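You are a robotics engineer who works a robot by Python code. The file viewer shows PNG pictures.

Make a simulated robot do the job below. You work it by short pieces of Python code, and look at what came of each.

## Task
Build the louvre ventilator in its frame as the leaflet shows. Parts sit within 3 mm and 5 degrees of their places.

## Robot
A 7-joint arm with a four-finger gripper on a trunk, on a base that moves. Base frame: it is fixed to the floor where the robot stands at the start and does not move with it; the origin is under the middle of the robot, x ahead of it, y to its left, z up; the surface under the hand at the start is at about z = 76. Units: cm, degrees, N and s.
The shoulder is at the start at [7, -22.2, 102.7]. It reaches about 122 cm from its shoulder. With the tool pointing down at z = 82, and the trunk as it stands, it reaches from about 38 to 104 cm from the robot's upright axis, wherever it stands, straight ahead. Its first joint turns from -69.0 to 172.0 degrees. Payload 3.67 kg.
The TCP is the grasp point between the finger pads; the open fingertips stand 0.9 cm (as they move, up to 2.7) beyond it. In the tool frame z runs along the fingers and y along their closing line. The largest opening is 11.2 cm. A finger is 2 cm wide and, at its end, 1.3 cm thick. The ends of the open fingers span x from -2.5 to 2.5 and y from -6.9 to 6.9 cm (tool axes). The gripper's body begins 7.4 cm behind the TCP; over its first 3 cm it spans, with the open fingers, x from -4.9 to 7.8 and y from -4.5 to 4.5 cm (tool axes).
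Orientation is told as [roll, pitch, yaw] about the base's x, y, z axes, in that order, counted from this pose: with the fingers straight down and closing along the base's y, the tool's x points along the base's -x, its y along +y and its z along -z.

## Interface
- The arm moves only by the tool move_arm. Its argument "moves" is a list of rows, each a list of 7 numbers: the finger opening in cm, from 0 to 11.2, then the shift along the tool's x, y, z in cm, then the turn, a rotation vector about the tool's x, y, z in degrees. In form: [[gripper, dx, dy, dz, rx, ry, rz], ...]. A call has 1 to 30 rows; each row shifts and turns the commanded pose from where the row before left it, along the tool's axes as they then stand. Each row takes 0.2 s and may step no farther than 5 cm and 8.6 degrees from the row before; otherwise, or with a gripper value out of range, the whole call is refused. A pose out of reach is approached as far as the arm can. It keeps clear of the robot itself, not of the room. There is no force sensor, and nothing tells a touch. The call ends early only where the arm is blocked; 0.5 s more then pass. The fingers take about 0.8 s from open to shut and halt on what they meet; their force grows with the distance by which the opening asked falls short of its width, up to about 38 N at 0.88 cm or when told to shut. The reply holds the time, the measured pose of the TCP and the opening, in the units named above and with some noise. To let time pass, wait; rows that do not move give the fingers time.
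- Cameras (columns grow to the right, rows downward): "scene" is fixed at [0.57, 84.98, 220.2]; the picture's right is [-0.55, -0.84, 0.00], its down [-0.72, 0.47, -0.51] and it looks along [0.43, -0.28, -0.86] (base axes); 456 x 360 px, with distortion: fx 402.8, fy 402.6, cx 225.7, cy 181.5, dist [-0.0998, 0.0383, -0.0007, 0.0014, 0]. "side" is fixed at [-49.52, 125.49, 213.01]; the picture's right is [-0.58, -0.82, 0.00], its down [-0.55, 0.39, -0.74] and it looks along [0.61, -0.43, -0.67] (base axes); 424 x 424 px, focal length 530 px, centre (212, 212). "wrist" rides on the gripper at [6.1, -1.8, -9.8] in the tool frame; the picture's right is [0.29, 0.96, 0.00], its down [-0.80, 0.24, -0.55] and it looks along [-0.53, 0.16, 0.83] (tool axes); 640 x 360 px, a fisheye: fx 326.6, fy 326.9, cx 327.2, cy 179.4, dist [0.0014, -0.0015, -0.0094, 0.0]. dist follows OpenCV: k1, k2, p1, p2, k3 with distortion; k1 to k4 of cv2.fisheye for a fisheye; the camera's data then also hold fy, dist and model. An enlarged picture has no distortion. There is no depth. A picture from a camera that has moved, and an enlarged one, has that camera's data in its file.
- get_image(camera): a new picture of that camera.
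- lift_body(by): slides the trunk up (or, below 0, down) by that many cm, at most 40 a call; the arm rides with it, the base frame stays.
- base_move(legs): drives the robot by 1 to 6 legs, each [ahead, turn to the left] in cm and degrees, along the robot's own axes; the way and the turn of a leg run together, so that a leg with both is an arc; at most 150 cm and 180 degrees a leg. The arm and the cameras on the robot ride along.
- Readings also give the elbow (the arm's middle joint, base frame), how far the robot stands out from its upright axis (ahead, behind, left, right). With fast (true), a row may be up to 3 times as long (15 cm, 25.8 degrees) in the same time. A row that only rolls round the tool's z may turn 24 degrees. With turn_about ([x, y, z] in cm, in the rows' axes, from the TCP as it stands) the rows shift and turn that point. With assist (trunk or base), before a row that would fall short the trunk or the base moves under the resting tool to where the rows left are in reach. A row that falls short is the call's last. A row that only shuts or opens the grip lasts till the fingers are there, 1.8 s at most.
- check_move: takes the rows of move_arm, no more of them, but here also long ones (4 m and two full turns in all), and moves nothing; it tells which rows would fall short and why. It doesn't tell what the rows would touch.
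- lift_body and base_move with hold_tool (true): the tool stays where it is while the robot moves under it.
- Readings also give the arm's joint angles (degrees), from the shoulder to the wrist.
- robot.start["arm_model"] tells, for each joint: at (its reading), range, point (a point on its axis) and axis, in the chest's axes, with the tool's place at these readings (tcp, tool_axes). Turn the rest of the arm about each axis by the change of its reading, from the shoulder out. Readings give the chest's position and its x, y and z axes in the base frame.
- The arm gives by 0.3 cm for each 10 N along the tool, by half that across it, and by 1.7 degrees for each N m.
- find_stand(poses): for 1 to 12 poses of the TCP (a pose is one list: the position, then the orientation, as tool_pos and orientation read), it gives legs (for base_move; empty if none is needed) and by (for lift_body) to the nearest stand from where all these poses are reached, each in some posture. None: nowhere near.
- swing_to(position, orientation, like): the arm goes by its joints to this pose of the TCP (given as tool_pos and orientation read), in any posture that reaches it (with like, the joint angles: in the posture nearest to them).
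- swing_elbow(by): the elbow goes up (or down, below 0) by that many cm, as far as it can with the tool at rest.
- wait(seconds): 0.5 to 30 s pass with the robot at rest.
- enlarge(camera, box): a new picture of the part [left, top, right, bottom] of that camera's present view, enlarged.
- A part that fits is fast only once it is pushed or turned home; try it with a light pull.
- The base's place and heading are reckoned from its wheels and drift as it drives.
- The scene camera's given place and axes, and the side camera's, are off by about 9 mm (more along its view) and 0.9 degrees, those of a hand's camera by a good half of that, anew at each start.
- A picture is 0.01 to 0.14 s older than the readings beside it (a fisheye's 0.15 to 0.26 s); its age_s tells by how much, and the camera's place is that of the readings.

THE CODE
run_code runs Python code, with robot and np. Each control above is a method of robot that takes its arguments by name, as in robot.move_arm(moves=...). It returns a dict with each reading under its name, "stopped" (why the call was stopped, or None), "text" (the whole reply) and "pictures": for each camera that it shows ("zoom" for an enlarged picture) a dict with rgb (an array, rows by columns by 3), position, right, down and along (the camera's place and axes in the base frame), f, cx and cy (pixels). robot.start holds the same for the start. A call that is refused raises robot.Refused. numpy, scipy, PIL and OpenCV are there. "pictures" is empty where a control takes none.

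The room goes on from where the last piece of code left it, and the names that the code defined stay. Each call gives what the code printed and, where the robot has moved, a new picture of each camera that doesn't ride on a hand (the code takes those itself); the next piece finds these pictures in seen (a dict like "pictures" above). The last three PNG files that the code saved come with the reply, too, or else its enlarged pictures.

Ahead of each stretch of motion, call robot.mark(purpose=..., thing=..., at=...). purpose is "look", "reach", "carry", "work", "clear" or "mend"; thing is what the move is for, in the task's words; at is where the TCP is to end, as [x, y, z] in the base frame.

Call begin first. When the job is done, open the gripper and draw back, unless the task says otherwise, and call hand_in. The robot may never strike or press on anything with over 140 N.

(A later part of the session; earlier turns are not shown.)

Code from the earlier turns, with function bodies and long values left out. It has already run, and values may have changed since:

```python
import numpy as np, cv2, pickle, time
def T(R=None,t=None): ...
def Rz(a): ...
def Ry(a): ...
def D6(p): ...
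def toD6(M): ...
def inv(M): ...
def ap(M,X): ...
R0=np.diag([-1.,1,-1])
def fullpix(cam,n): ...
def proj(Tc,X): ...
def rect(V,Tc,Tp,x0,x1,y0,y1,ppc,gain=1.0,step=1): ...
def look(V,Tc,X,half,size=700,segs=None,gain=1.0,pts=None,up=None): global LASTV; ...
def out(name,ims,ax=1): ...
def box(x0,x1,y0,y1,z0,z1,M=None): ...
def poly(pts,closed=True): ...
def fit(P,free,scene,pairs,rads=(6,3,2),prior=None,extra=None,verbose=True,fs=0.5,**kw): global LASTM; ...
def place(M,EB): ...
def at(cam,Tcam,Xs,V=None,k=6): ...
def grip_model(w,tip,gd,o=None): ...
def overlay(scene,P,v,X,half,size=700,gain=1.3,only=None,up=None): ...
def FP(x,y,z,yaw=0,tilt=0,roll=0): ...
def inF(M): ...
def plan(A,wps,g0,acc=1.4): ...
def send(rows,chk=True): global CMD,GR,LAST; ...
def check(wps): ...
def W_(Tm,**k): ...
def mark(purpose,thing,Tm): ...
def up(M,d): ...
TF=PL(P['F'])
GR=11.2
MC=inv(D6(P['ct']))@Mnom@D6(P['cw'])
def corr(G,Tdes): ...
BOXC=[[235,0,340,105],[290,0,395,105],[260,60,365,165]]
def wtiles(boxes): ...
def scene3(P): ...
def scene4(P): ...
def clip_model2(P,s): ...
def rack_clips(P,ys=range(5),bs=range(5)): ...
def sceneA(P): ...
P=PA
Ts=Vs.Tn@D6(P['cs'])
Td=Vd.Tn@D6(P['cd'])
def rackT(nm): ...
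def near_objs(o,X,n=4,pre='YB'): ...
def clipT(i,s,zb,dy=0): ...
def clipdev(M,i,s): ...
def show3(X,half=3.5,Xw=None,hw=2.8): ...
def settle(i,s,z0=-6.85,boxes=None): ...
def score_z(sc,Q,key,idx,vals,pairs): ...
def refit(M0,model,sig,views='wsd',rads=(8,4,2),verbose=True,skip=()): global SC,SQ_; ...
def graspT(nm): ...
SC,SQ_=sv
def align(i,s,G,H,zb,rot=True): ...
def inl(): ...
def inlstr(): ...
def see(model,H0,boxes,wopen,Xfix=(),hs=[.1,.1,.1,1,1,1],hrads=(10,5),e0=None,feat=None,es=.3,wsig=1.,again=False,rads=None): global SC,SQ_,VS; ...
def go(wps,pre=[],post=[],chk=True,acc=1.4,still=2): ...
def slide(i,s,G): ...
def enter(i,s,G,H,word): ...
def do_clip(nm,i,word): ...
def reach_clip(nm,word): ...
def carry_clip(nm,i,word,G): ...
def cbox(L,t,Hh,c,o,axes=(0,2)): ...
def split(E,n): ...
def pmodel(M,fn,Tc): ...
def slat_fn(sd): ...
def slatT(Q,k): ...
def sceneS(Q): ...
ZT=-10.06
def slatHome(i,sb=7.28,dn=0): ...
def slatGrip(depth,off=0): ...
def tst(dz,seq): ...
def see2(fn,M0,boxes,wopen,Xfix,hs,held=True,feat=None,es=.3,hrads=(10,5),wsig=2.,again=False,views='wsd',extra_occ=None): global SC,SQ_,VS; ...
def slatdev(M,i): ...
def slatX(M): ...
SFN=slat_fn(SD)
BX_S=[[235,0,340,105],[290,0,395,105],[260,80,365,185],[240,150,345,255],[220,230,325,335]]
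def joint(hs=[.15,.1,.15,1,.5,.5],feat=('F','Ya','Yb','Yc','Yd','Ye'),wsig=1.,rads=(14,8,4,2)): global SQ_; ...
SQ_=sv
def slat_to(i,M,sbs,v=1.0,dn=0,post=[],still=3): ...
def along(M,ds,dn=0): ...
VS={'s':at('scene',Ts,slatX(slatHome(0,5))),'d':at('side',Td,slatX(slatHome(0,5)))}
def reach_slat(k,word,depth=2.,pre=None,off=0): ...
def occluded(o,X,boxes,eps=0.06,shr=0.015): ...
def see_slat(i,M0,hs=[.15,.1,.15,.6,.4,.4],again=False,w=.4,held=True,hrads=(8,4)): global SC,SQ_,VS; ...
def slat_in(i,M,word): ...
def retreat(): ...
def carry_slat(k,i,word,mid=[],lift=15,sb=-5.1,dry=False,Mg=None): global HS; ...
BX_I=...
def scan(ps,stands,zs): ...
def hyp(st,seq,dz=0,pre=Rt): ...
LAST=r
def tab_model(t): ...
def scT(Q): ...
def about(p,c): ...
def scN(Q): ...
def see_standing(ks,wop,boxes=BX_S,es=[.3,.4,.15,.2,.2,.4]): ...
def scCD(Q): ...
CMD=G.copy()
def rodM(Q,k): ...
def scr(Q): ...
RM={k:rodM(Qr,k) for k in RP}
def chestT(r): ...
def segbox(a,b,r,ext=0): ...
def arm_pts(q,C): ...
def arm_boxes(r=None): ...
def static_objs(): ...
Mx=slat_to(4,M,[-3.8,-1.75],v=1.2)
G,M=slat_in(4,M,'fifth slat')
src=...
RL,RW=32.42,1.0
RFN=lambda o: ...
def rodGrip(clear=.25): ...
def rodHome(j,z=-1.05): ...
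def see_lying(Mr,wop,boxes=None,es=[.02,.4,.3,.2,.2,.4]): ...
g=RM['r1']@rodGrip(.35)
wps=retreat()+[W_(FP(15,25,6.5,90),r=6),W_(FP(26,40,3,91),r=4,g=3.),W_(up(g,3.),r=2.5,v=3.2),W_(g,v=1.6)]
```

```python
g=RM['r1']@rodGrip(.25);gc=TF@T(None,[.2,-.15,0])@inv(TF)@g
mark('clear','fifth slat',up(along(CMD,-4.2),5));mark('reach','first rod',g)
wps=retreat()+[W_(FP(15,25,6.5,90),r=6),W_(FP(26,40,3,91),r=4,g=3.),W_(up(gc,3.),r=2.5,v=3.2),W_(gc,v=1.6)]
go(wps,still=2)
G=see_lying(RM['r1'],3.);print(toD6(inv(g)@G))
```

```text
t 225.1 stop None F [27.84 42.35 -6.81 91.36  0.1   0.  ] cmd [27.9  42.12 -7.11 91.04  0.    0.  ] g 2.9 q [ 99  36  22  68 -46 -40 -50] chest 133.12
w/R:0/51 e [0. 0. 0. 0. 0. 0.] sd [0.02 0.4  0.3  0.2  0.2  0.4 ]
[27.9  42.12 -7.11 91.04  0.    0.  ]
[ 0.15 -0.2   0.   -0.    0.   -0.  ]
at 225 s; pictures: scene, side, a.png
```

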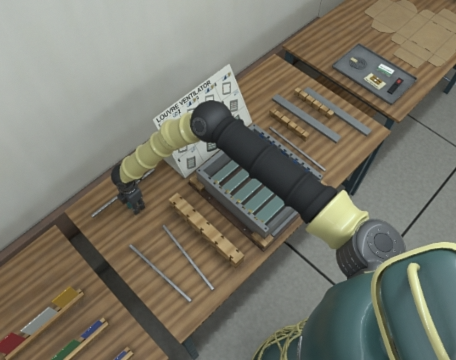

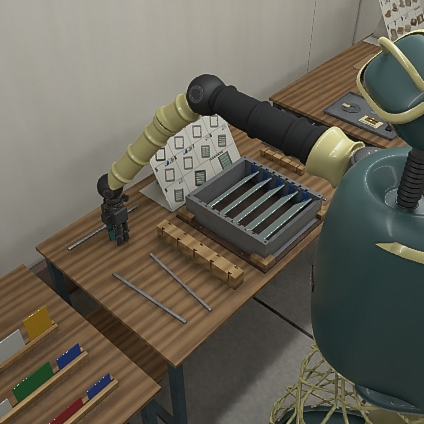

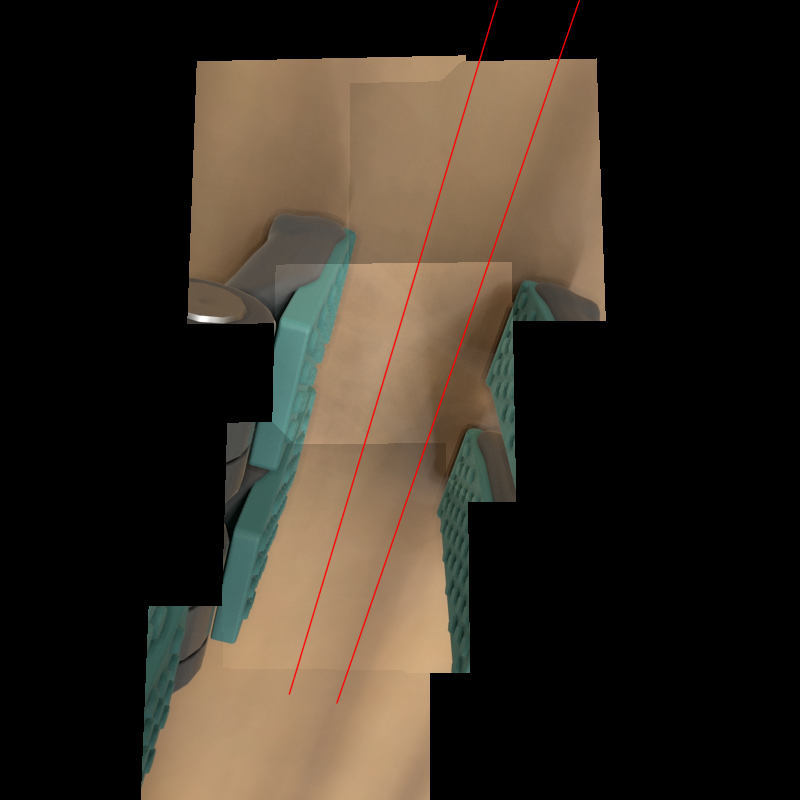

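```python
print(LAST['text'])
Xs=[ap(TF,[x,y,ZT]) for x in(27,36,42) for y in(26,34,42,50,58)]
V1=at('scene',Ts,Xs);V2=at('side',Td,Xs)
Tp=TF@T(None,[0,0,ZT+1])
wp=robot.get_image(camera='wrist')['pictures']['wrist']['rgb']
out('a.png',[rect(V1,Ts,Tp,18,48,20,66,16,step=2),rect(V2,Td,Tp,18,48,20,66,16,step=2),wp])
```

```text
t: 225.1
tool_pos: [80.64, 76.03, 79.27]
orientation: [0.0, -0.1, 103.7]
gripper_width: 2.9
joint angles: [99.3, 36.1, 22.2, 68.3, -45.9, -39.7, -49.7]
elbow: [59.22, 51.15, 136.5]
joints allow a turn about the tool's z of: [280.0, -130.0]
trunk travel left (down, up): [-78.0, 6.0]
robot x, y, heading: [-12.64, 48.29, 48.3]
stands out: [88.6, 28.0, 30.0, 60.9]
chest position: [-12.55, 48.33, 133.12]
chest axes: [[0.6675, 0.7446, -0.0003], [-0.7446, 0.6675, 0.0006], [0.0006, -0.0002, 1.0]]
at 225 s; pictures: a.png
```

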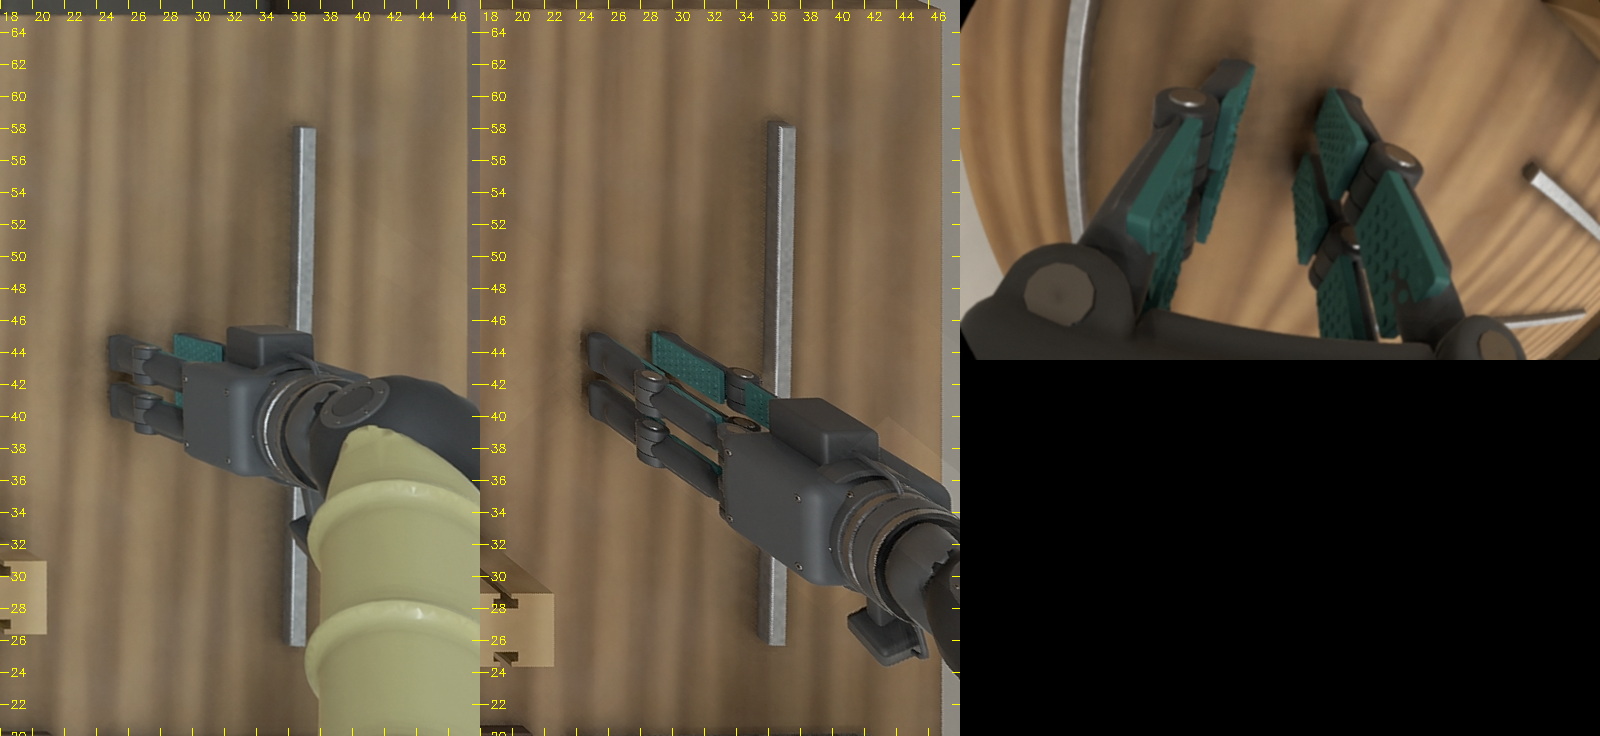

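```python
def fit_rod(M0,Vs_,Vd_,rads=(10,5,3,2),name='a.png'):
    so=static_objs();gm=grip_model(GR,2.75,P['gd'])
    def sc(Q):
        cams={'s':(Vs_,Ts),'d':(Vd_,Td)};o=dict(so);o['G']=place(CMD,gm)
        for v in cams: o['R%s@%s'%(v,v)]=pmodel(M0@D6(Q['h']),RFN,cams[v][1])
        return cams,o
    best=None
    for y0 in(0,-.3,.3):
        Q=fit(dict(h=np.array([0,y0,0,0,0,0.])),dict(h=[.5,.5,0,0,0,1]),sc,[('s','Rs@s',.5),('d','Rd@d',.5)],rads=rads,spacing=6,maxn=20,al=2,endm=1,verbose=False)
        if best is None or inl()>best[0]: best=(inl(),Q,inlstr())
    Q=best[1];M=M0@D6(Q['h']);print(best[2],toD6(inv(TF)@M))
    out(name,[overlay(sc,Q,v,ap(M,[x,0,0]),2,300) for v in 'sd' for x in(-16,16)]);return M
RM['r1']=fit_rod(TF@T(Rz(89),[37,41.8,ZT+.5]),V1,V2)
g=RM['r1']@rodGrip(.25);gc=TF@T(None,[.25,-.2,-.1])@inv(TF)@g
wps=[W_(up(CMD,3.6),r=2.,v=3),W_(up(gc,3.6),r=2.,v=3.2),W_(gc,v=1.6)]
for B,gg in plan(CMD,wps,GR): print(inF(B),round(gg,1))
print(check(wps+[W_(up(gc,12)),W_(FP(17,30,6,90))]))
```

```text
s/Rs@s:17/20 d/Rd@d:28/30 [36.95 41.8  -9.56  0.    0.   88.73]
[27.9  42.12 -6.47 91.04  0.    0.  ] 3.0
[28.02 42.12 -4.66 91.01  0.    0.  ] 3.0
[29.91 42.01 -3.53 90.54  0.    0.  ] 3.0
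[32.74 41.85 -3.56 89.84  0.    0.  ] 3.0
[35.02 41.72 -3.59 89.27  0.    0.  ] 3.0
[36.45 41.64 -3.9  88.92  0.    0.  ] 3.0
[37.17 41.6  -5.13 88.74  0.    0.  ] 3.0
[37.2  41.6  -6.57 88.73  0.    0.  ] 3.0
[37.2  41.6  -7.21 88.73  0.    0.  ] 3.0
every row is in reach
at 225 s; pictures: scene, side, a.png
```

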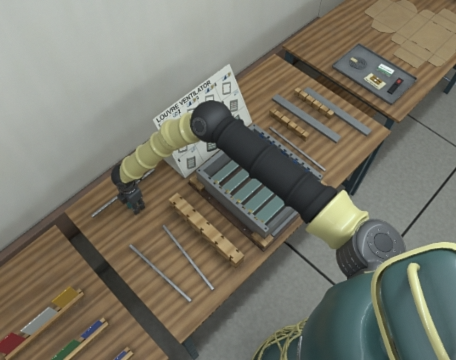

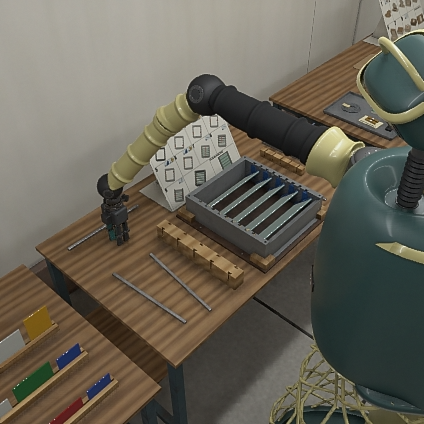

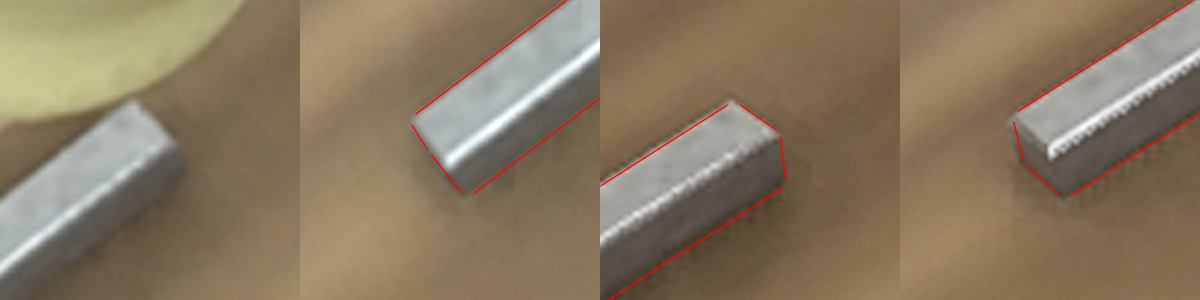

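```python
gc=up(gc,.06)
mark('mend','first rod',g)
go([W_(up(CMD,3.6),r=2.,v=3),W_(up(gc,3.6),r=2.,v=3.2),W_(gc,v=1.6)],still=2)
G=see_lying(RM['r1'],3.);print(toD6(inv(g)@G))
```

```text
t 227.4 stop None F [37.18 41.68 -6.85 89.06  0.2  -0.2 ] cmd [37.2  41.6  -7.15 88.73  0.    0.  ] g 2.9 q [ 90  34  29  45 -38 -51 -61] chest 132.6
w/R:53/53 e [-0.    0.34 -0.41  0.02 -0.07 -0.35] sd [0.02 0.01 0.04 0.2  0.17 0.02]
[36.86 41.6  -6.74 89.09  0.07 -0.02]
[ 0.19  0.09 -0.37  0.02 -0.07 -0.35]
at 227 s; pictures: scene, side, a.png
```

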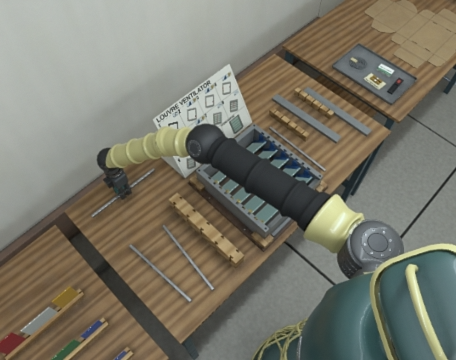

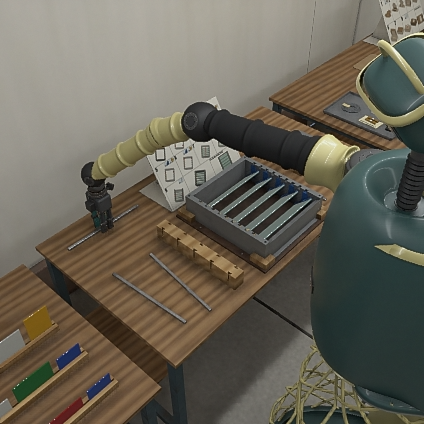

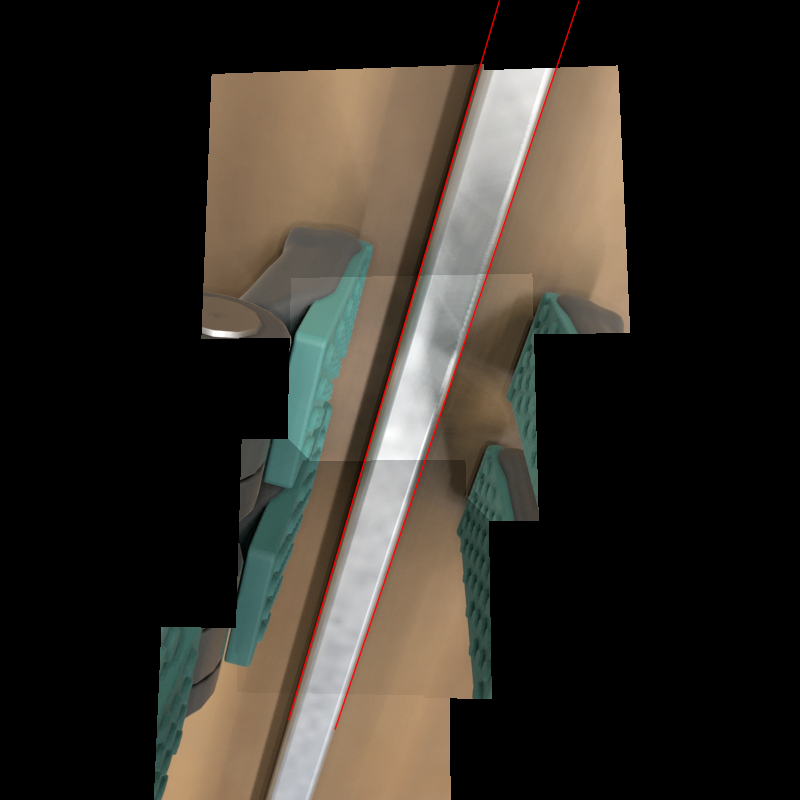

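```python
Xf=[ap(TF,[x,y,-1]) for x in(-11,0,11) for y in(-14,0,14)]
VFs=at('scene',Ts,Xf);VFd=at('side',Td,Xf)
so=static_objs()
def scf(Q):
    cams={'s':(VFs,Ts),'d':(VFd,Td)};o=dict(so)
    for i in range(5):
        o.pop('slat%d'%i)
        for v in cams: o['S%d@%s'%(i,v)]=pmodel(slatHome(i,7.3)@D6(Q['h%d'%i]),SFN,cams[v][1])
    E=[]
    w,yd,dp=Q['n']
    for j in range(4):
        c=(j-1.5)*6.2
        for s in(-1,1):
            E+=poly([(c-w/2,s*14.99,0),(c-w/2,s*yd,0),(c+w/2,s*yd,0),(c+w/2,s*14.99,0)],False)
    o['N']=place(TF,(E,[]))
    return cams,o
Qf=dict(n=np.array([1.07,16.29,1.05]),**{'h%d'%i:np.zeros(6) for i in range(5)})
Qf=fit(Qf,dict(n=[.1,.1,0],**{'h%d'%i:[0,.03,.3,.2,.3,.1] for i in range(5)}),scf,[(v,'N',.5) for v in 'sd']+[(v,'S%d@%s'%(i,v),.5) for v in 'sd' for i in range(5)],rads=(3,2),spacing=5,al=2,endm=1,maxn=30)
print(inlstr())
for i in range(5): slatdev(slatHome(i,7.3)@D6(Qf['h%d'%i]),i)
out('a.png',[np.hstack([look(V,Tc,ap(TF,[0,0,-2]),23,800,gain=1.2) for V,Tc in((VFs,Ts),(VFd,Td))]),np.hstack([look(V,Tc,ap(TF,[3.1,y,-.5]),2.5,400,gain=1.3) for V,Tc in((VFs,Ts),(VFd,Td)) for y in(15.5,-15.5)])],0)
```

```text
s/N:56:0.31 d/N:38:0.17 s/S0:20:0.14 s/S1:18:0.12 s/S2:16:0.11 s/S3:14:0.09 s/S4:13:0.11 d/S0:121:0.04 d/S1:122:0.05 d/S2:122:0.04 d/S3:122:0.05 d/S4:122:0.15
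   n [ 1.073 16.302  1.05 ] +- [0.009 0.008]
   h0 [ 0.     0.015 -0.045  0.09  -0.07  -0.022] +- [0.01  0.035 0.036 0.149 0.047]
   h1 [ 0.     0.013 -0.02   0.156 -0.05  -0.05 ] +- [0.008 0.031 0.036 0.133 0.04 ]
   h2 [ 0.     0.049 -0.026  0.156 -0.063 -0.026] +- [0.007 0.033 0.037 0.135 0.038]
   h3 [ 0.     0.015 -0.008  0.152 -0.015 -0.029] +- [0.007 0.036 0.038 0.147 0.035]
   h4 [ 0.     0.009 -0.03   0.205  0.04  -0.122] +- [0.007 0.044 0.04  0.171 0.034]
s/N:56/56 d/N:38/40 s/S0@s:20/20 s/S1@s:18/18 s/S2@s:16/16 s/S3@s:14/14 s/S4@s:13/13 d/S0@d:121/121 d/S1@d:122/122 d/S2@d:122/122 d/S3@d:122/122 d/S4@d:122/122
s(L,M,R) [7.327 7.345 7.363] n [-0.016 -0.022 -0.028] y 0.005 tilt 0.09
s(L,M,R) [7.308 7.32  7.333] n [-0.013 -0.025 -0.038] y 0.004 tilt 0.16
s(L,M,R) [7.31  7.326 7.342] n [-0.054 -0.061 -0.067] y 0.005 tilt 0.16
s(L,M,R) [7.304 7.308 7.312] n [-0.02  -0.027 -0.035] y 0.001 tilt 0.15
s(L,M,R) [7.34  7.329 7.319] n [ 0.006 -0.025 -0.055] y -0.003 tilt 0.20
at 227 s; pictures: a.png
```

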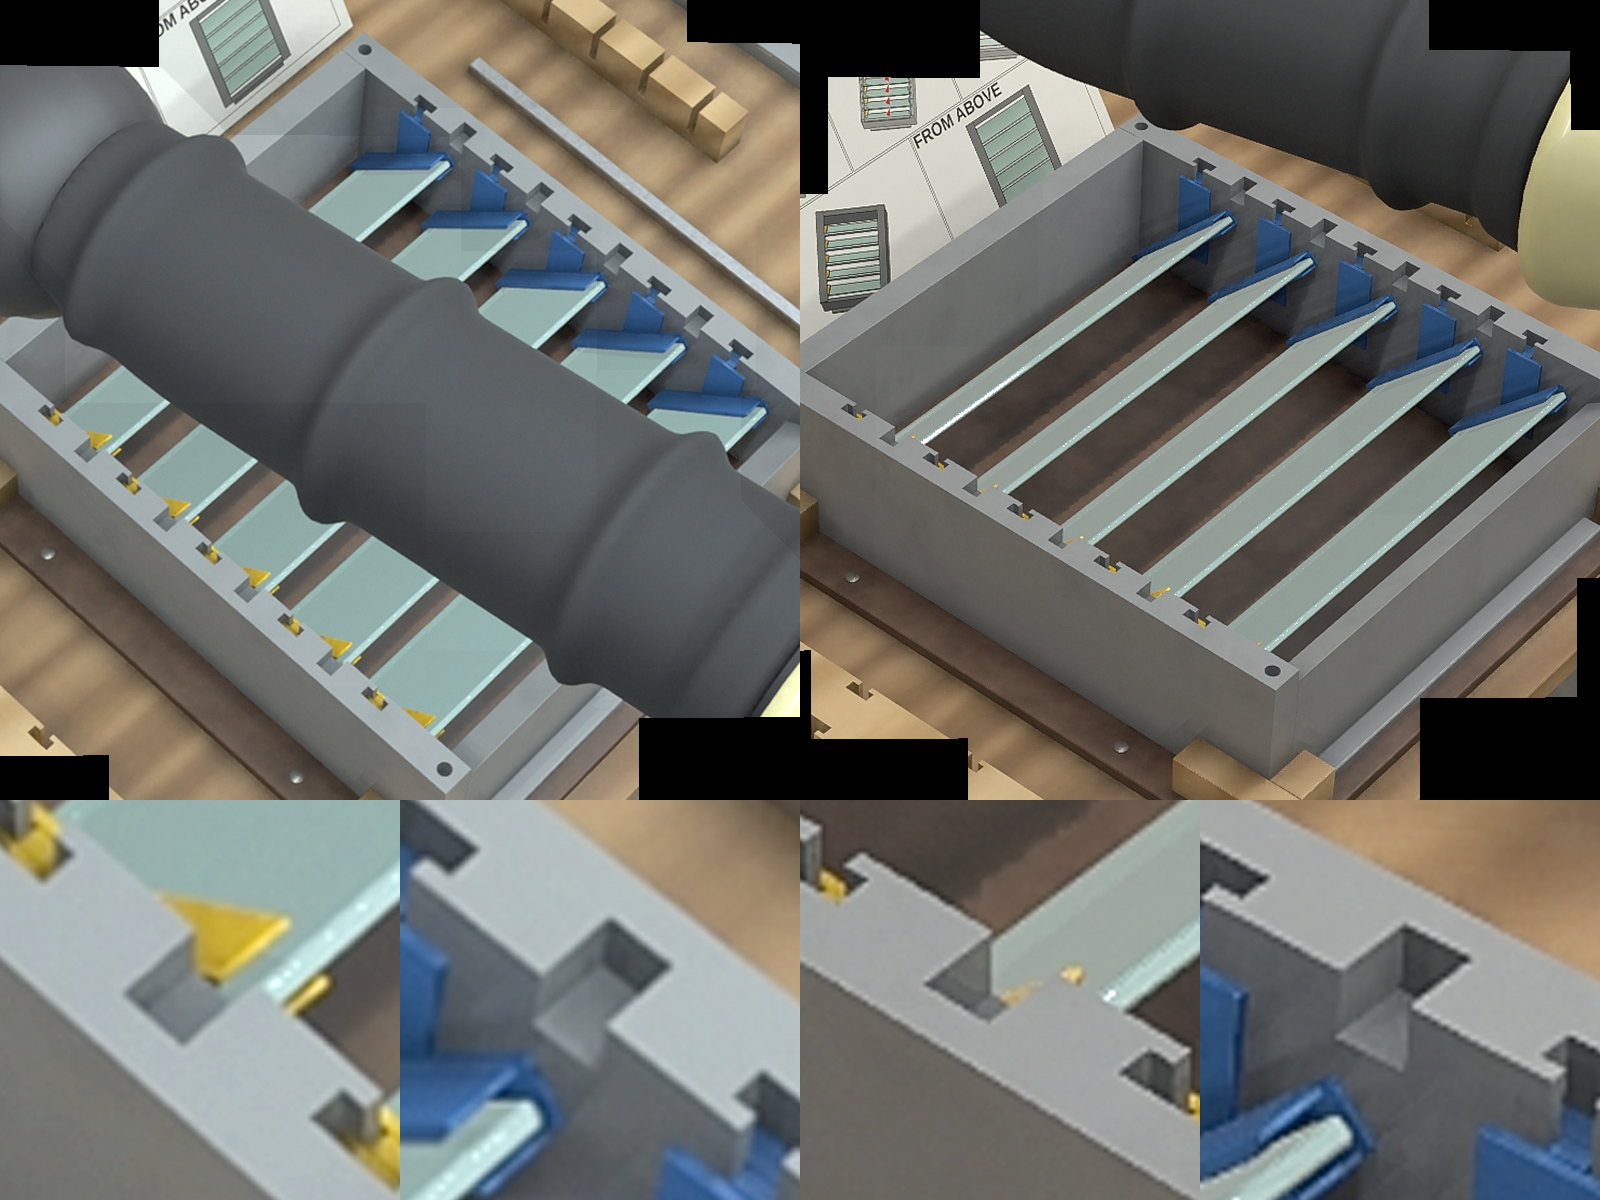

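```python
src='''
def rodT(j,z,dx=0,dy=0,roll=0,dxr=None):
    """rod pose: z of its lowest edge, dx at the left (and right) end, +x edge low by roll"""
    dxr=dx if dxr is None else dxr;r=np.radians(abs(roll))
    return TF@T(Rz(-np.degrees((dx-dxr)/RL))@Ry(roll)@Rz(90),[(j-1.5)*6.2+(dx+dxr)/2,dy,z+RW/2*(np.cos(r)+np.sin(r))])
def roddev(M,j):
    A=inv(TF)@M
    if A[1,0]<0: A=A@T(Rz(180))
    e=ap(A,[[15.6,0,0],[0,0,0],[-15.6,0,0]])-[(j-1.5)*6.2,0,RW/2];roll=np.degrees(np.arctan2(A[0,2],A[2,2]))
    with np.printoptions(precision=3): print('dx(L,M,R)',e[:,0],'z bottom',e[:,2],'dy %.3f roll %.2f'%(e[1,1],roll))
    return e[:,0],e[:,2],e[1,1],roll
def rodX(M): return ap(M,[[-13,0,0],[0,0,0],[13,0,0]])
'''
open('lib15.py','w').write(src);exec(src)
A=CMD@D6(np.array([0,-.09,.28,0,0,.35]))
Gt=G@D6(np.array([-.08,-.09,.33,0,0,.35]))
HR=inv(Gt)@RM['r1'];print(toD6(HR))
hov=rodT(3,.55,dx=-.15,roll=4)@inv(HR);print(inF(hov));roddev(hov@HR,3)
wps=[W_(up(A,12),r=5,v=3.6),W_(FP(17,35,6,90),r=5),W_(up(hov,2.5),r=2.4,v=3.9),W_(hov,v=1.4)]
for B,gg in plan(A,wps,0): 
    c=ap(inv(TF)@B@HR,[[-16.2,0,-.5],[16.2,0,-.5]]);print(inF(B),c[0],c[1])
print(check(wps))
```

```text
[  -0.11    0.      2.49    0.01 -179.93    0.03]
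[ 9.33 -0.11  3.57 90.    0.07  3.98]
dx(L,M,R) [-0.15 -0.15 -0.15] z bottom [0.584 0.584 0.584] dy 0.000 roll 4.00
[37.29 41.59 -6.7  88.38  0.    0.  ] [36.83 25.51 -9.67] [37.75 57.9  -9.71]
[37.29 41.59 -4.62 88.38  0.    0.  ] [36.83 25.51 -7.59] [37.75 57.9  -7.63]
[37.29 41.59 -1.31 88.38  0.    0.  ] [36.83 25.51 -4.28] [37.75 57.9  -4.32]
[36.86 41.45  2.17 88.42  0.    0.  ] [36.41 25.37 -0.79] [37.3  57.76 -0.84]
[34.46 40.67  4.51 88.61  0.    0.  ] [34.07 24.59  1.54] [34.86 56.98  1.5 ]
[31.01 39.55  5.01 88.88  0.    0.  ] [30.69 23.47  2.04] [31.33 55.86  2.  ]
[26.92 38.22  5.3  89.21  0.    0.  ] [26.69 22.13  2.33] [27.14 54.53  2.29]
[22.81 36.89  5.59 89.54  0.    0.  ] [22.68 20.8   2.62] [22.94 53.2   2.58]
[19.26 35.34  5.83 89.81  0.    0.05] [19.2  19.25  2.87] [19.31 51.65  2.83]
[16.76 32.48  5.98 89.97  0.01  0.3 ] [16.74 16.39  3.01] [16.75 48.79  2.97]
[15.65 28.83  6.01 90.    0.01  0.7 ] [15.61 12.74  3.04] [15.61 45.14  3.01]
[14.83 25.08  6.02 90.    0.02  1.12] [14.77  8.99  3.05] [14.77 41.39  3.02]
[14.01 21.33  6.03 90.    0.03  1.55] [13.93  5.24  3.05] [13.93 37.64  3.03]
[13.19 17.59  6.03 90.    0.04  1.97] [13.09  1.5   3.06] [13.09 33.9   3.04]
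[12.37 13.84  6.04 90.    0.04  2.4 ] [12.25 -2.25  3.06] [12.25 30.15  3.05]
[11.56 10.09  6.05 90.    0.05  2.82] [11.41 -6.    3.07] [11.41 26.4   3.06]
[10.74  6.35  6.05 90.    0.06  3.25] [10.57 -9.74  3.07] [10.57 22.66  3.07]
[10.09  3.4   6.06 90.    0.07  3.58] [  9.9  -12.69   3.08] [ 9.9  19.71  3.07]
[ 9.73  1.72  6.03 90.    0.07  3.77] [  9.53 -14.37   3.05] [ 9.53 18.03  3.05]
[ 9.46  0.5   5.51 90.    0.07  3.91] [  9.25 -15.58   2.53] [ 9.25 16.82  2.52]
[ 9.34 -0.07  4.29 90.    0.07  3.97] [  9.12 -16.16   1.31] [ 9.12 16.24  1.31]
[ 9.33 -0.11  3.57 90.    0.07  3.98] [  9.12 -16.2    0.58] [ 9.12 16.2   0.58]
every row is in reach
at 227 s; pictures: scene, side
```

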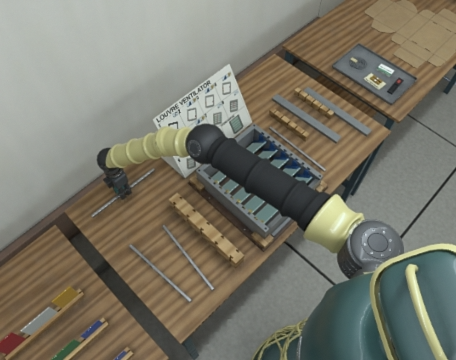

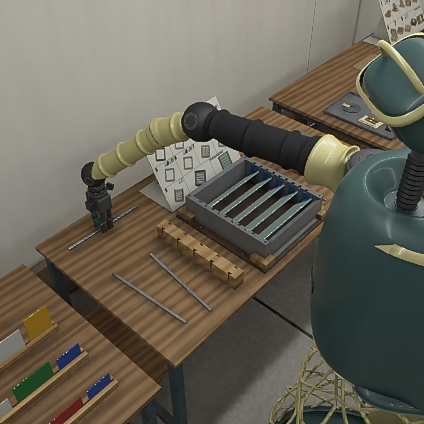

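```python
mark('reach','first rod',g)
rows=[[2.2,0,-.045,.14,0,0,.175],[1.6,0,-.045,.14,0,0,.175],[0,0,0,0,0,0,0]]
send(rows)
wps=[W_(up(CMD,12),r=5,v=3.6),W_(FP(17,38.5,6,90),r=6),W_(up(hov,2.5),r=2.4,v=3.9),W_(hov,v=1.4)]
mark('carry','first rod',hov)
go(wps,still=3)
wp=robot.get_image(camera='wrist')['pictures']['wrist']['rgb']
out('a.png',[cv2.resize(wp,None,fx=2,fy=2)])
```

```text
t 229.0 stop None F [37.37 41.68 -7.06 88.56  0.2  -0.1 ] cmd [37.29 41.59 -7.43 88.38  0.    0.  ] g 0.99 q [ 89  34  30  45 -38 -51 -61] chest 132.6
t 235.1 stop None F [ 9.38 -0.31  3.79 90.36 -0.02  3.6 ] cmd [ 9.33 -0.11  3.57 90.    0.07  3.98] g 0.99 q [153  59 -34 104 -54 -31 -66] chest 133.41
at 235 s; pictures: scene, side, a.png
```

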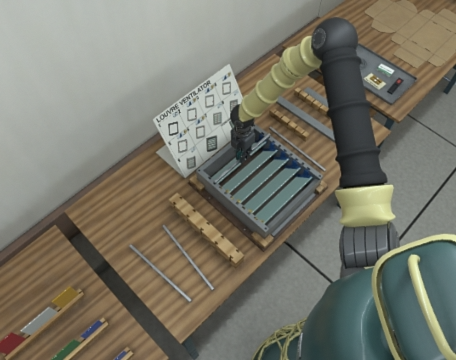

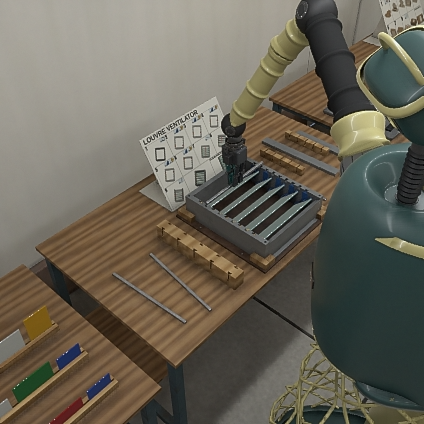

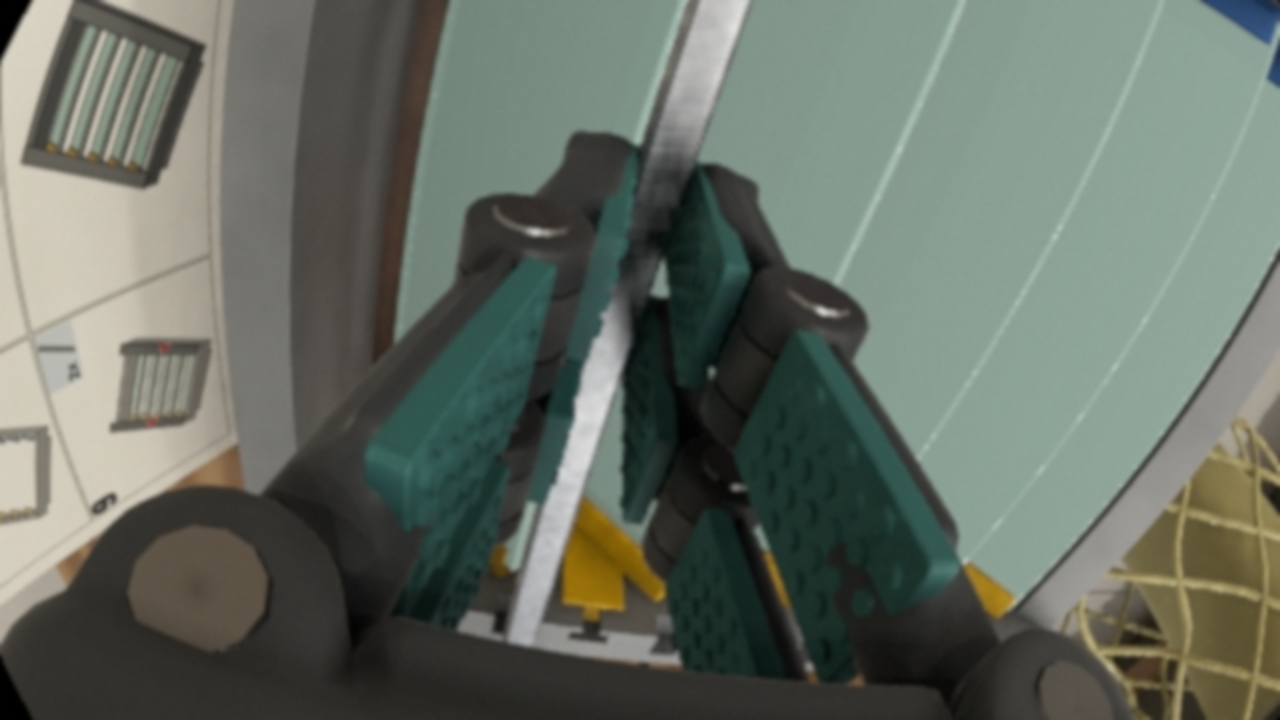

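```python
src='''
BX_ROD=[[290,0,395,105],[240,130,345,235],[215,235,320,340],[280,250,385,355]]
def wbox(X,C=None):
    C=CMD if C is None else C
    p=fullpix('wrist',proj(C@MC,np.array([X]))[0]);l=int(np.clip(p[0]-52,0,535));t=int(np.clip(p[1]-52,0,255));return [l,t,l+105,t+105]
def see_part(fn,M0,Xfix,boxes,hs,w,held=True,again=False,feat=('F','Ya','Yb','Yc','Yd','Ye'),hrads=(8,4),useW=True,maxn=24):
    global SC,SQ_,VS
    if not again: VS={'w':wtiles(boxes),'s':at('scene',Ts,Xfix),'d':at('side',Td,Xfix)}
    vs=VS;so=static_objs();C=CMD.copy();gm=grip_model(max(w-.05,.1),2.75,P['gd']);z6=np.zeros(6)
    def sc(Q):
        cams={'w':(vs['w'],C@D6(Q['e'])@MC),'s':(vs['s'],Ts),'d':(vs['d'],Td)}
        o=dict(so);o['G']=place(C@D6(Q['e']),gm);M=M0@D6(Q['h'])
        for v in cams: o['P%s@%s'%(v,v)]=pmodel(M,fn,cams[v][1])
        return cams,o
    ft=[('w',k,1. if k=='F' else 2.5) for k in feat];hp=[('s','Ps@s',.5),('d','Pd@d',.5)];wp=[('w','Pw@w',1.5)]
    kw=dict(verbose=False,spacing=6,maxn=maxn,al=2,endm=1);best=None
    for h0 in [z6,[0,.2,0,0,0,0],[0,-.2,0,0,0,0],[0,0,.25,0,0,0],[0,0,-.25,0,0,0]]:
      for rd in [hrads,(3,)]:
        Q=fit(dict(e=z6,h=np.array(h0,float)),dict(h=hs),sc,hp,rads=tuple(rd)+(2,),prior=dict(h=z6),**kw);n=inl()
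        if best is None or n>best[0]: best=(n,Q,inlstr())
    Qh=best[1];print('fixed',best[2].replace('@s','').replace('@d',''),'h',Qh['h']);Q=Qh
    if useW:
        best=None;e1=toD6(inv(C)@M0@D6(Qh['h'])@inv(M0)@C)
        for ei,rd in [(z6,(30,14,6,3)),(z6,(14,7,3)),(e1,(14,7,3))]:
            Q=fit(dict(e=ei,h=Qh['h']),dict(e=.25),sc,ft,rads=rd,verbose=False,spacing=9,prior=dict(e=z6));n=inl()
            if best is None or n>best[0]: best=(n,Q)
        Q=best[1]
        Q=fit(Q,dict(e=[.001,.2,.001,.01,.01,.2]),sc,wp,rads=(20,10,5),**kw)
        Q=fit(Q,dict(e=.25,h=hs),sc,ft+hp+wp,rads=(6,3,2),prior=dict(e=z6,h=z6),**kw)
        print(inlstr().replace('@w','').replace('@s','').replace('@d',''),'sd',LASTM[3]['h'])
    SC,SQ_=sc,Q;G=C@D6(Q['e']);M=M0@D6(Q['h']);print('tool',inF(G),'e',Q['e'],'h',Q['h'])
    return G,M,M0@D6(Qh['h'])
def see_rod(j,M0,w=1.,hs=[.3,.3,.3,.5,.5,.5],**k):
    bx=BX_ROD+[wbox(ap(TF,[16.8,y,0])) for y in(-4,3)]+[wbox(ap(TF,[-16.8,y,-2])) for y in(0,)]
    G,M,Mf=see_part(RFN,M0,rodX(M0),bx,hs,w,**k);roddev(Mf,j);roddev(M,j)
    c=(j-1.5)*6.2
    out('a.png',[np.hstack([overlay(SC,SQ_,v,ap(TF,[c,y,0]),2.5,400,gain=1.2) for v in 'sd' for y in(15.5,-15.5)]),np.hstack([look(VS[v],Tc,ap(TF,[c,y,0]),2.5,400,gain=1.2) for v,Tc in(('s',Ts),('d',Td)) for y in(15.5,-15.5)]),np.hstack([overlay(SC,SQ_,'w',ap(G,[1,0,2]),6,400),overlay(SC,SQ_,'w',ap(TF,[c,15.5,0]),3.5,400),look(VS['w'],G@MC,ap(TF,[c,15.5,0]),3.5,400),overlay(SC,SQ_,'w',ap(TF,[16.8,0,0]),7,400)])],0)
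    return G,M
'''
open('lib16.py','w').write(src);exec(src)
G,M=see_rod(3,CMD@HR);print(toD6(inv(G)@M))
```

```text
fixed s/Ps:30/39 d/Pd:40/42 h [-0.22 -0.05  0.2  -0.35  0.39  0.34]
w/F:34/35 w/Yd:13/14 s/Ps:30/38 d/Pd:39/41 w/Pw:6/11 sd [0.02 0.01 0.02 0.42 0.07 0.05]
tool [ 9.2  -0.11  3.89 90.25 -0.22  3.49] e [-0.    0.15 -0.32  0.48  0.29 -0.24] h [-0.18  0.01  0.27 -0.52  0.31  0.4 ]
dx(L,M,R) [-0.185 -0.086  0.013] z bottom [0.68  0.778 0.877] dy -0.224 roll 3.65
dx(L,M,R) [-0.252 -0.138 -0.025] z bottom [0.776 0.853 0.93 ] dy -0.175 roll 3.48
[   0.06   -0.12    2.54   -0.24 -179.91   -0.02]
at 235 s; pictures: a.png
```

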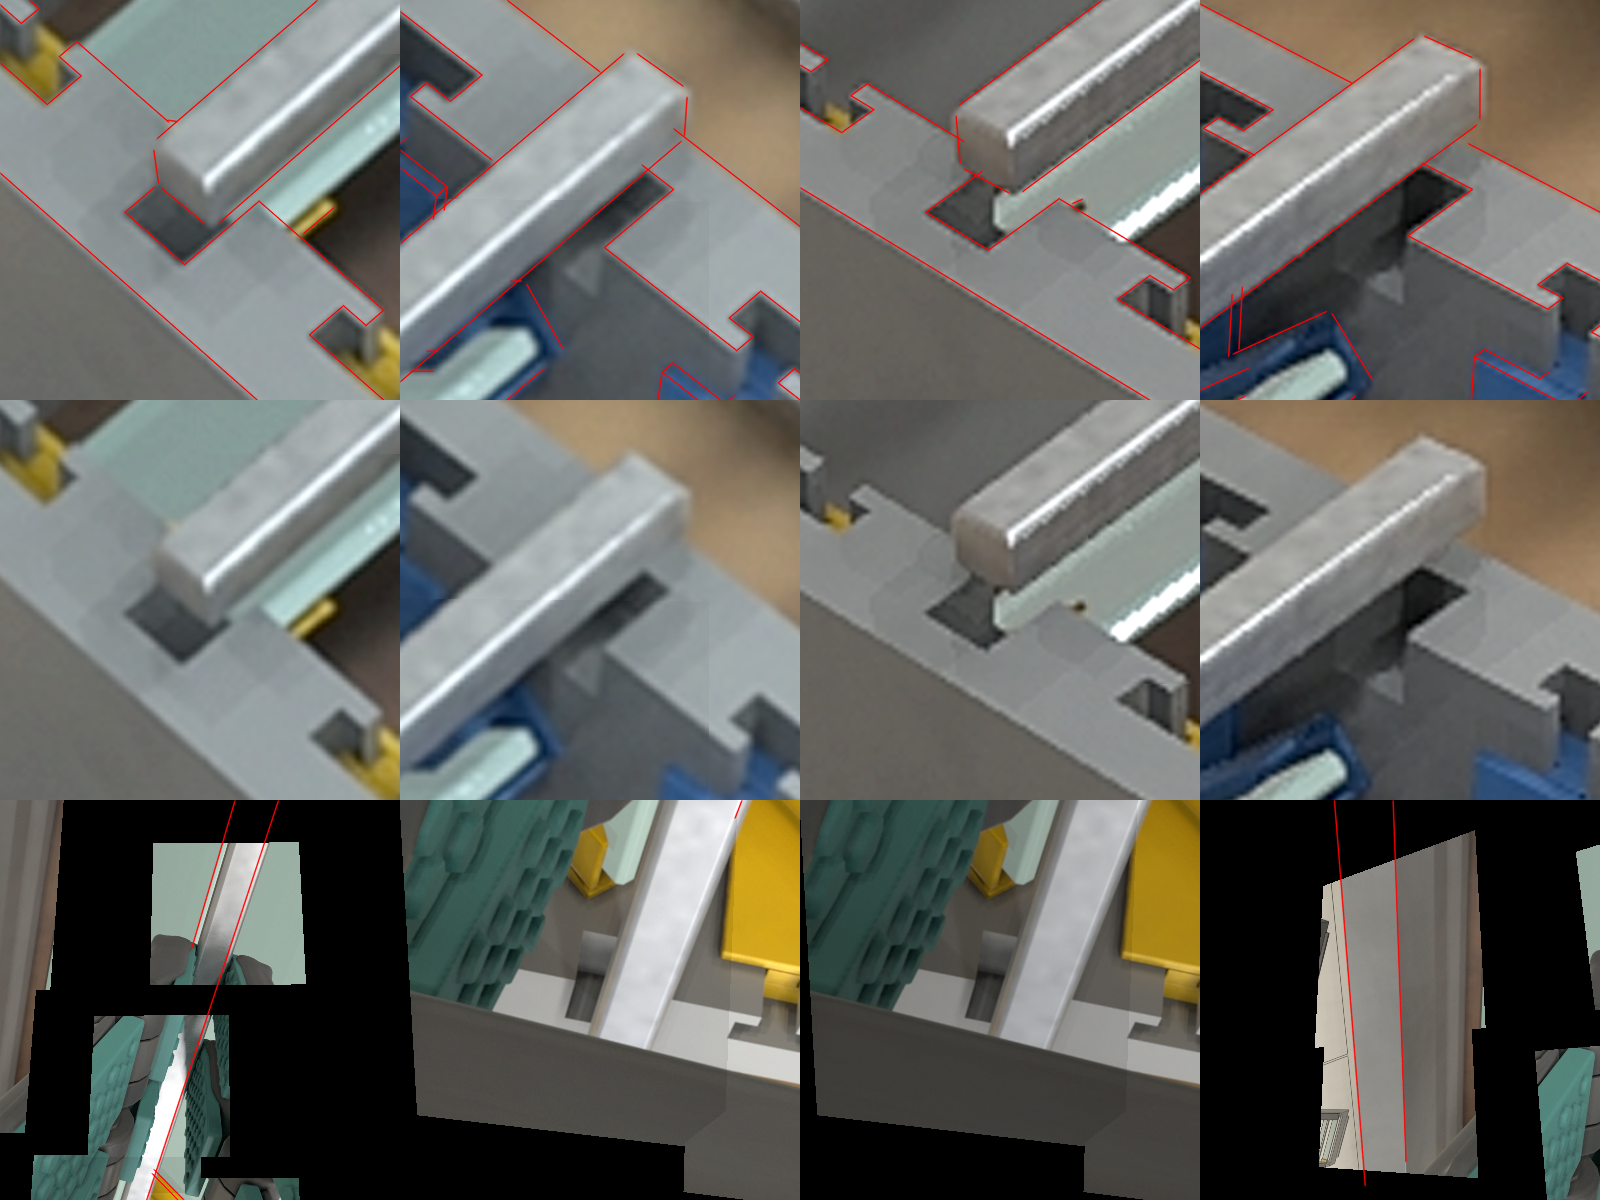

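```python
src='''
def grip_model2(w):
    E,B=grip_model(max(w-.05,.1),2.75,P['gd']);B=list(B);B[-3]=box(-3.2,3.2,-4.4,4.4,-14,-8.02);return E,B
def see_held(fn,H0,Xfix,boxes,hs,w,again=False,feat=('F','Ya','Yb','Yc','Yd','Ye'),maxn=24,es=.3,wr=(8,4),extra={}):
    """H0: the part in the tool frame; hs: how well that is known"""
    global SC,SQ_,VS
    if not again: VS={'w':wtiles(boxes),'s':at('scene',Ts,Xfix),'d':at('side',Td,Xfix)}
    vs=VS;so=static_objs();so.update(extra);C=CMD.copy();gm=grip_model2(w);z6=np.zeros(6)
    def sc(Q):
        G=C@D6(Q['e']);cams={'w':(vs['w'],G@MC),'s':(vs['s'],Ts),'d':(vs['d'],Td)}
        o=dict(so);o['G']=place(G,gm);M=G@H0@D6(Q['h'])
        for v in cams: o['P%s@%s'%(v,v)]=pmodel(M,fn,cams[v][1])
        return cams,o
    ft=[('w',k,1. if k=='F' else 2.5) for k in feat];hp=[('s','Ps@s',.5),('d','Pd@d',.5)];wp=[('w','Pw@w',1.5)]
    kw=dict(verbose=False,spacing=6,maxn=maxn,al=2,endm=1);pr=dict(e=z6,h=z6)
    Q=fit(dict(e=z6,h=z6),dict(h=hs),sc,wp,rads=wr,**kw);h1=Q['h'];best=None
    for e0,rd in [(z6,(8,4)),(z6,(3,))]+[(np.r_[d,0,0,0],(4,)) for d in([0,.2,0],[0,-.2,0],[0,0,.25],[0,0,-.25])]:
        Q=fit(dict(e=np.array(e0,float),h=h1),dict(e=es),sc,hp,rads=tuple(rd)+(2,),prior=pr,**kw);n=inl()
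        if best is None or n>best[0]: best=(n,Q,inlstr())
    Qf=best[1];Mf=C@D6(Qf['e'])@H0@D6(h1);best=None
    for ei,rd in [(Qf['e'],(14,7,3)),(z6,(30,14,6,3)),(Qf['e'],(30,14,6,3))]:
        Q=fit(dict(e=ei,h=h1),dict(e=es),sc,ft,rads=rd,verbose=False,spacing=9,prior=pr);n=inl()
        if best is None or n>best[0]: best=(n,Q)
    Qw=best[1];best=None
    for e0 in(Qw['e'],Qf['e']):
        Q=fit(dict(e=e0,h=h1),dict(e=es,h=hs),sc,ft+hp+wp,rads=(6,3,2),prior=pr,**kw);n=inl()
        if best is None or n>best[0]: best=(n,Q,inlstr(),LASTM[3]['e'])
    Q=best[1];print(best[2].replace('@w','').replace('@s','').replace('@d',''),'sd',best[3])
    SC,SQ_=sc,Q;G=C@D6(Q['e']);H=H0@D6(Q['h']);print('tool',inF(G),'e',Q['e'],'h',Q['h'])
    return G,G@H,Mf
def rodpics(j,G):
    c=(j-1.5)*6.2
    out('a.png',[np.hstack([overlay(SC,SQ_,v,ap(TF,[c,y,0]),2.5,400,gain=1.2) for v in 'sd' for y in(15.5,-15.5)]),np.hstack([look(VS[v],Tc,ap(TF,[c,y,0]),2.5,400,gain=1.2) for v,Tc in(('s',Ts),('d',Td)) for y in(15.5,-15.5)]),np.hstack([overlay(SC,SQ_,'w',ap(G,[1,0,2]),6,400),overlay(SC,SQ_,'w',ap(TF,[c,15.5,0]),3.5,400),look(VS['w'],G@MC,ap(TF,[c,15.5,0]),3.5,400),overlay(SC,SQ_,'w',ap(TF,[16.8,0,0]),7,400)])],0)
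def see_rod(j,H0,w=1.,hs=[.25,.02,.12,.3,.2,.1],**k):
    bx=BX_ROD+[wbox(ap(TF,[16.8,y,0])) for y in(-4,3)]+[wbox(ap(TF,[-16.8,y,-2])) for y in(0,)]
    G,M,Mf=see_held(RFN,H0,rodX(CMD@H0),bx,hs,w,**k);roddev(Mf,j);roddev(M,j);rodpics(j,G)
    return G,M
'''
open('lib17.py','w').write(src);exec(src)
G,M=see_rod(3,HR,again=True);print(toD6(inv(G)@M))
```

```text
w/F:98/100 w/Yd:21/90 s/Ps:25/43 d/Pd:40/42 w/Pw:14/18 sd [0.02 0.01 0.02 0.06 0.06 0.03]
tool [ 9.21 -0.08  3.86 90.22 -0.23  3.45] e [-0.03  0.14 -0.28  0.52  0.31 -0.21] h [-0.12 -0.02  0.08 -0.05  0.16  0.04]
dx(L,M,R) [-0.189 -0.096 -0.002] z bottom [0.69 0.79 0.89] dy -0.218 roll 3.88
dx(L,M,R) [-0.295 -0.22  -0.144] z bottom [0.831 0.953 1.075] dy -0.095 roll 3.43
[   0.01   -0.01    2.41   -0.05 -179.77   -0.04]
at 235 s; pictures: a.png
```

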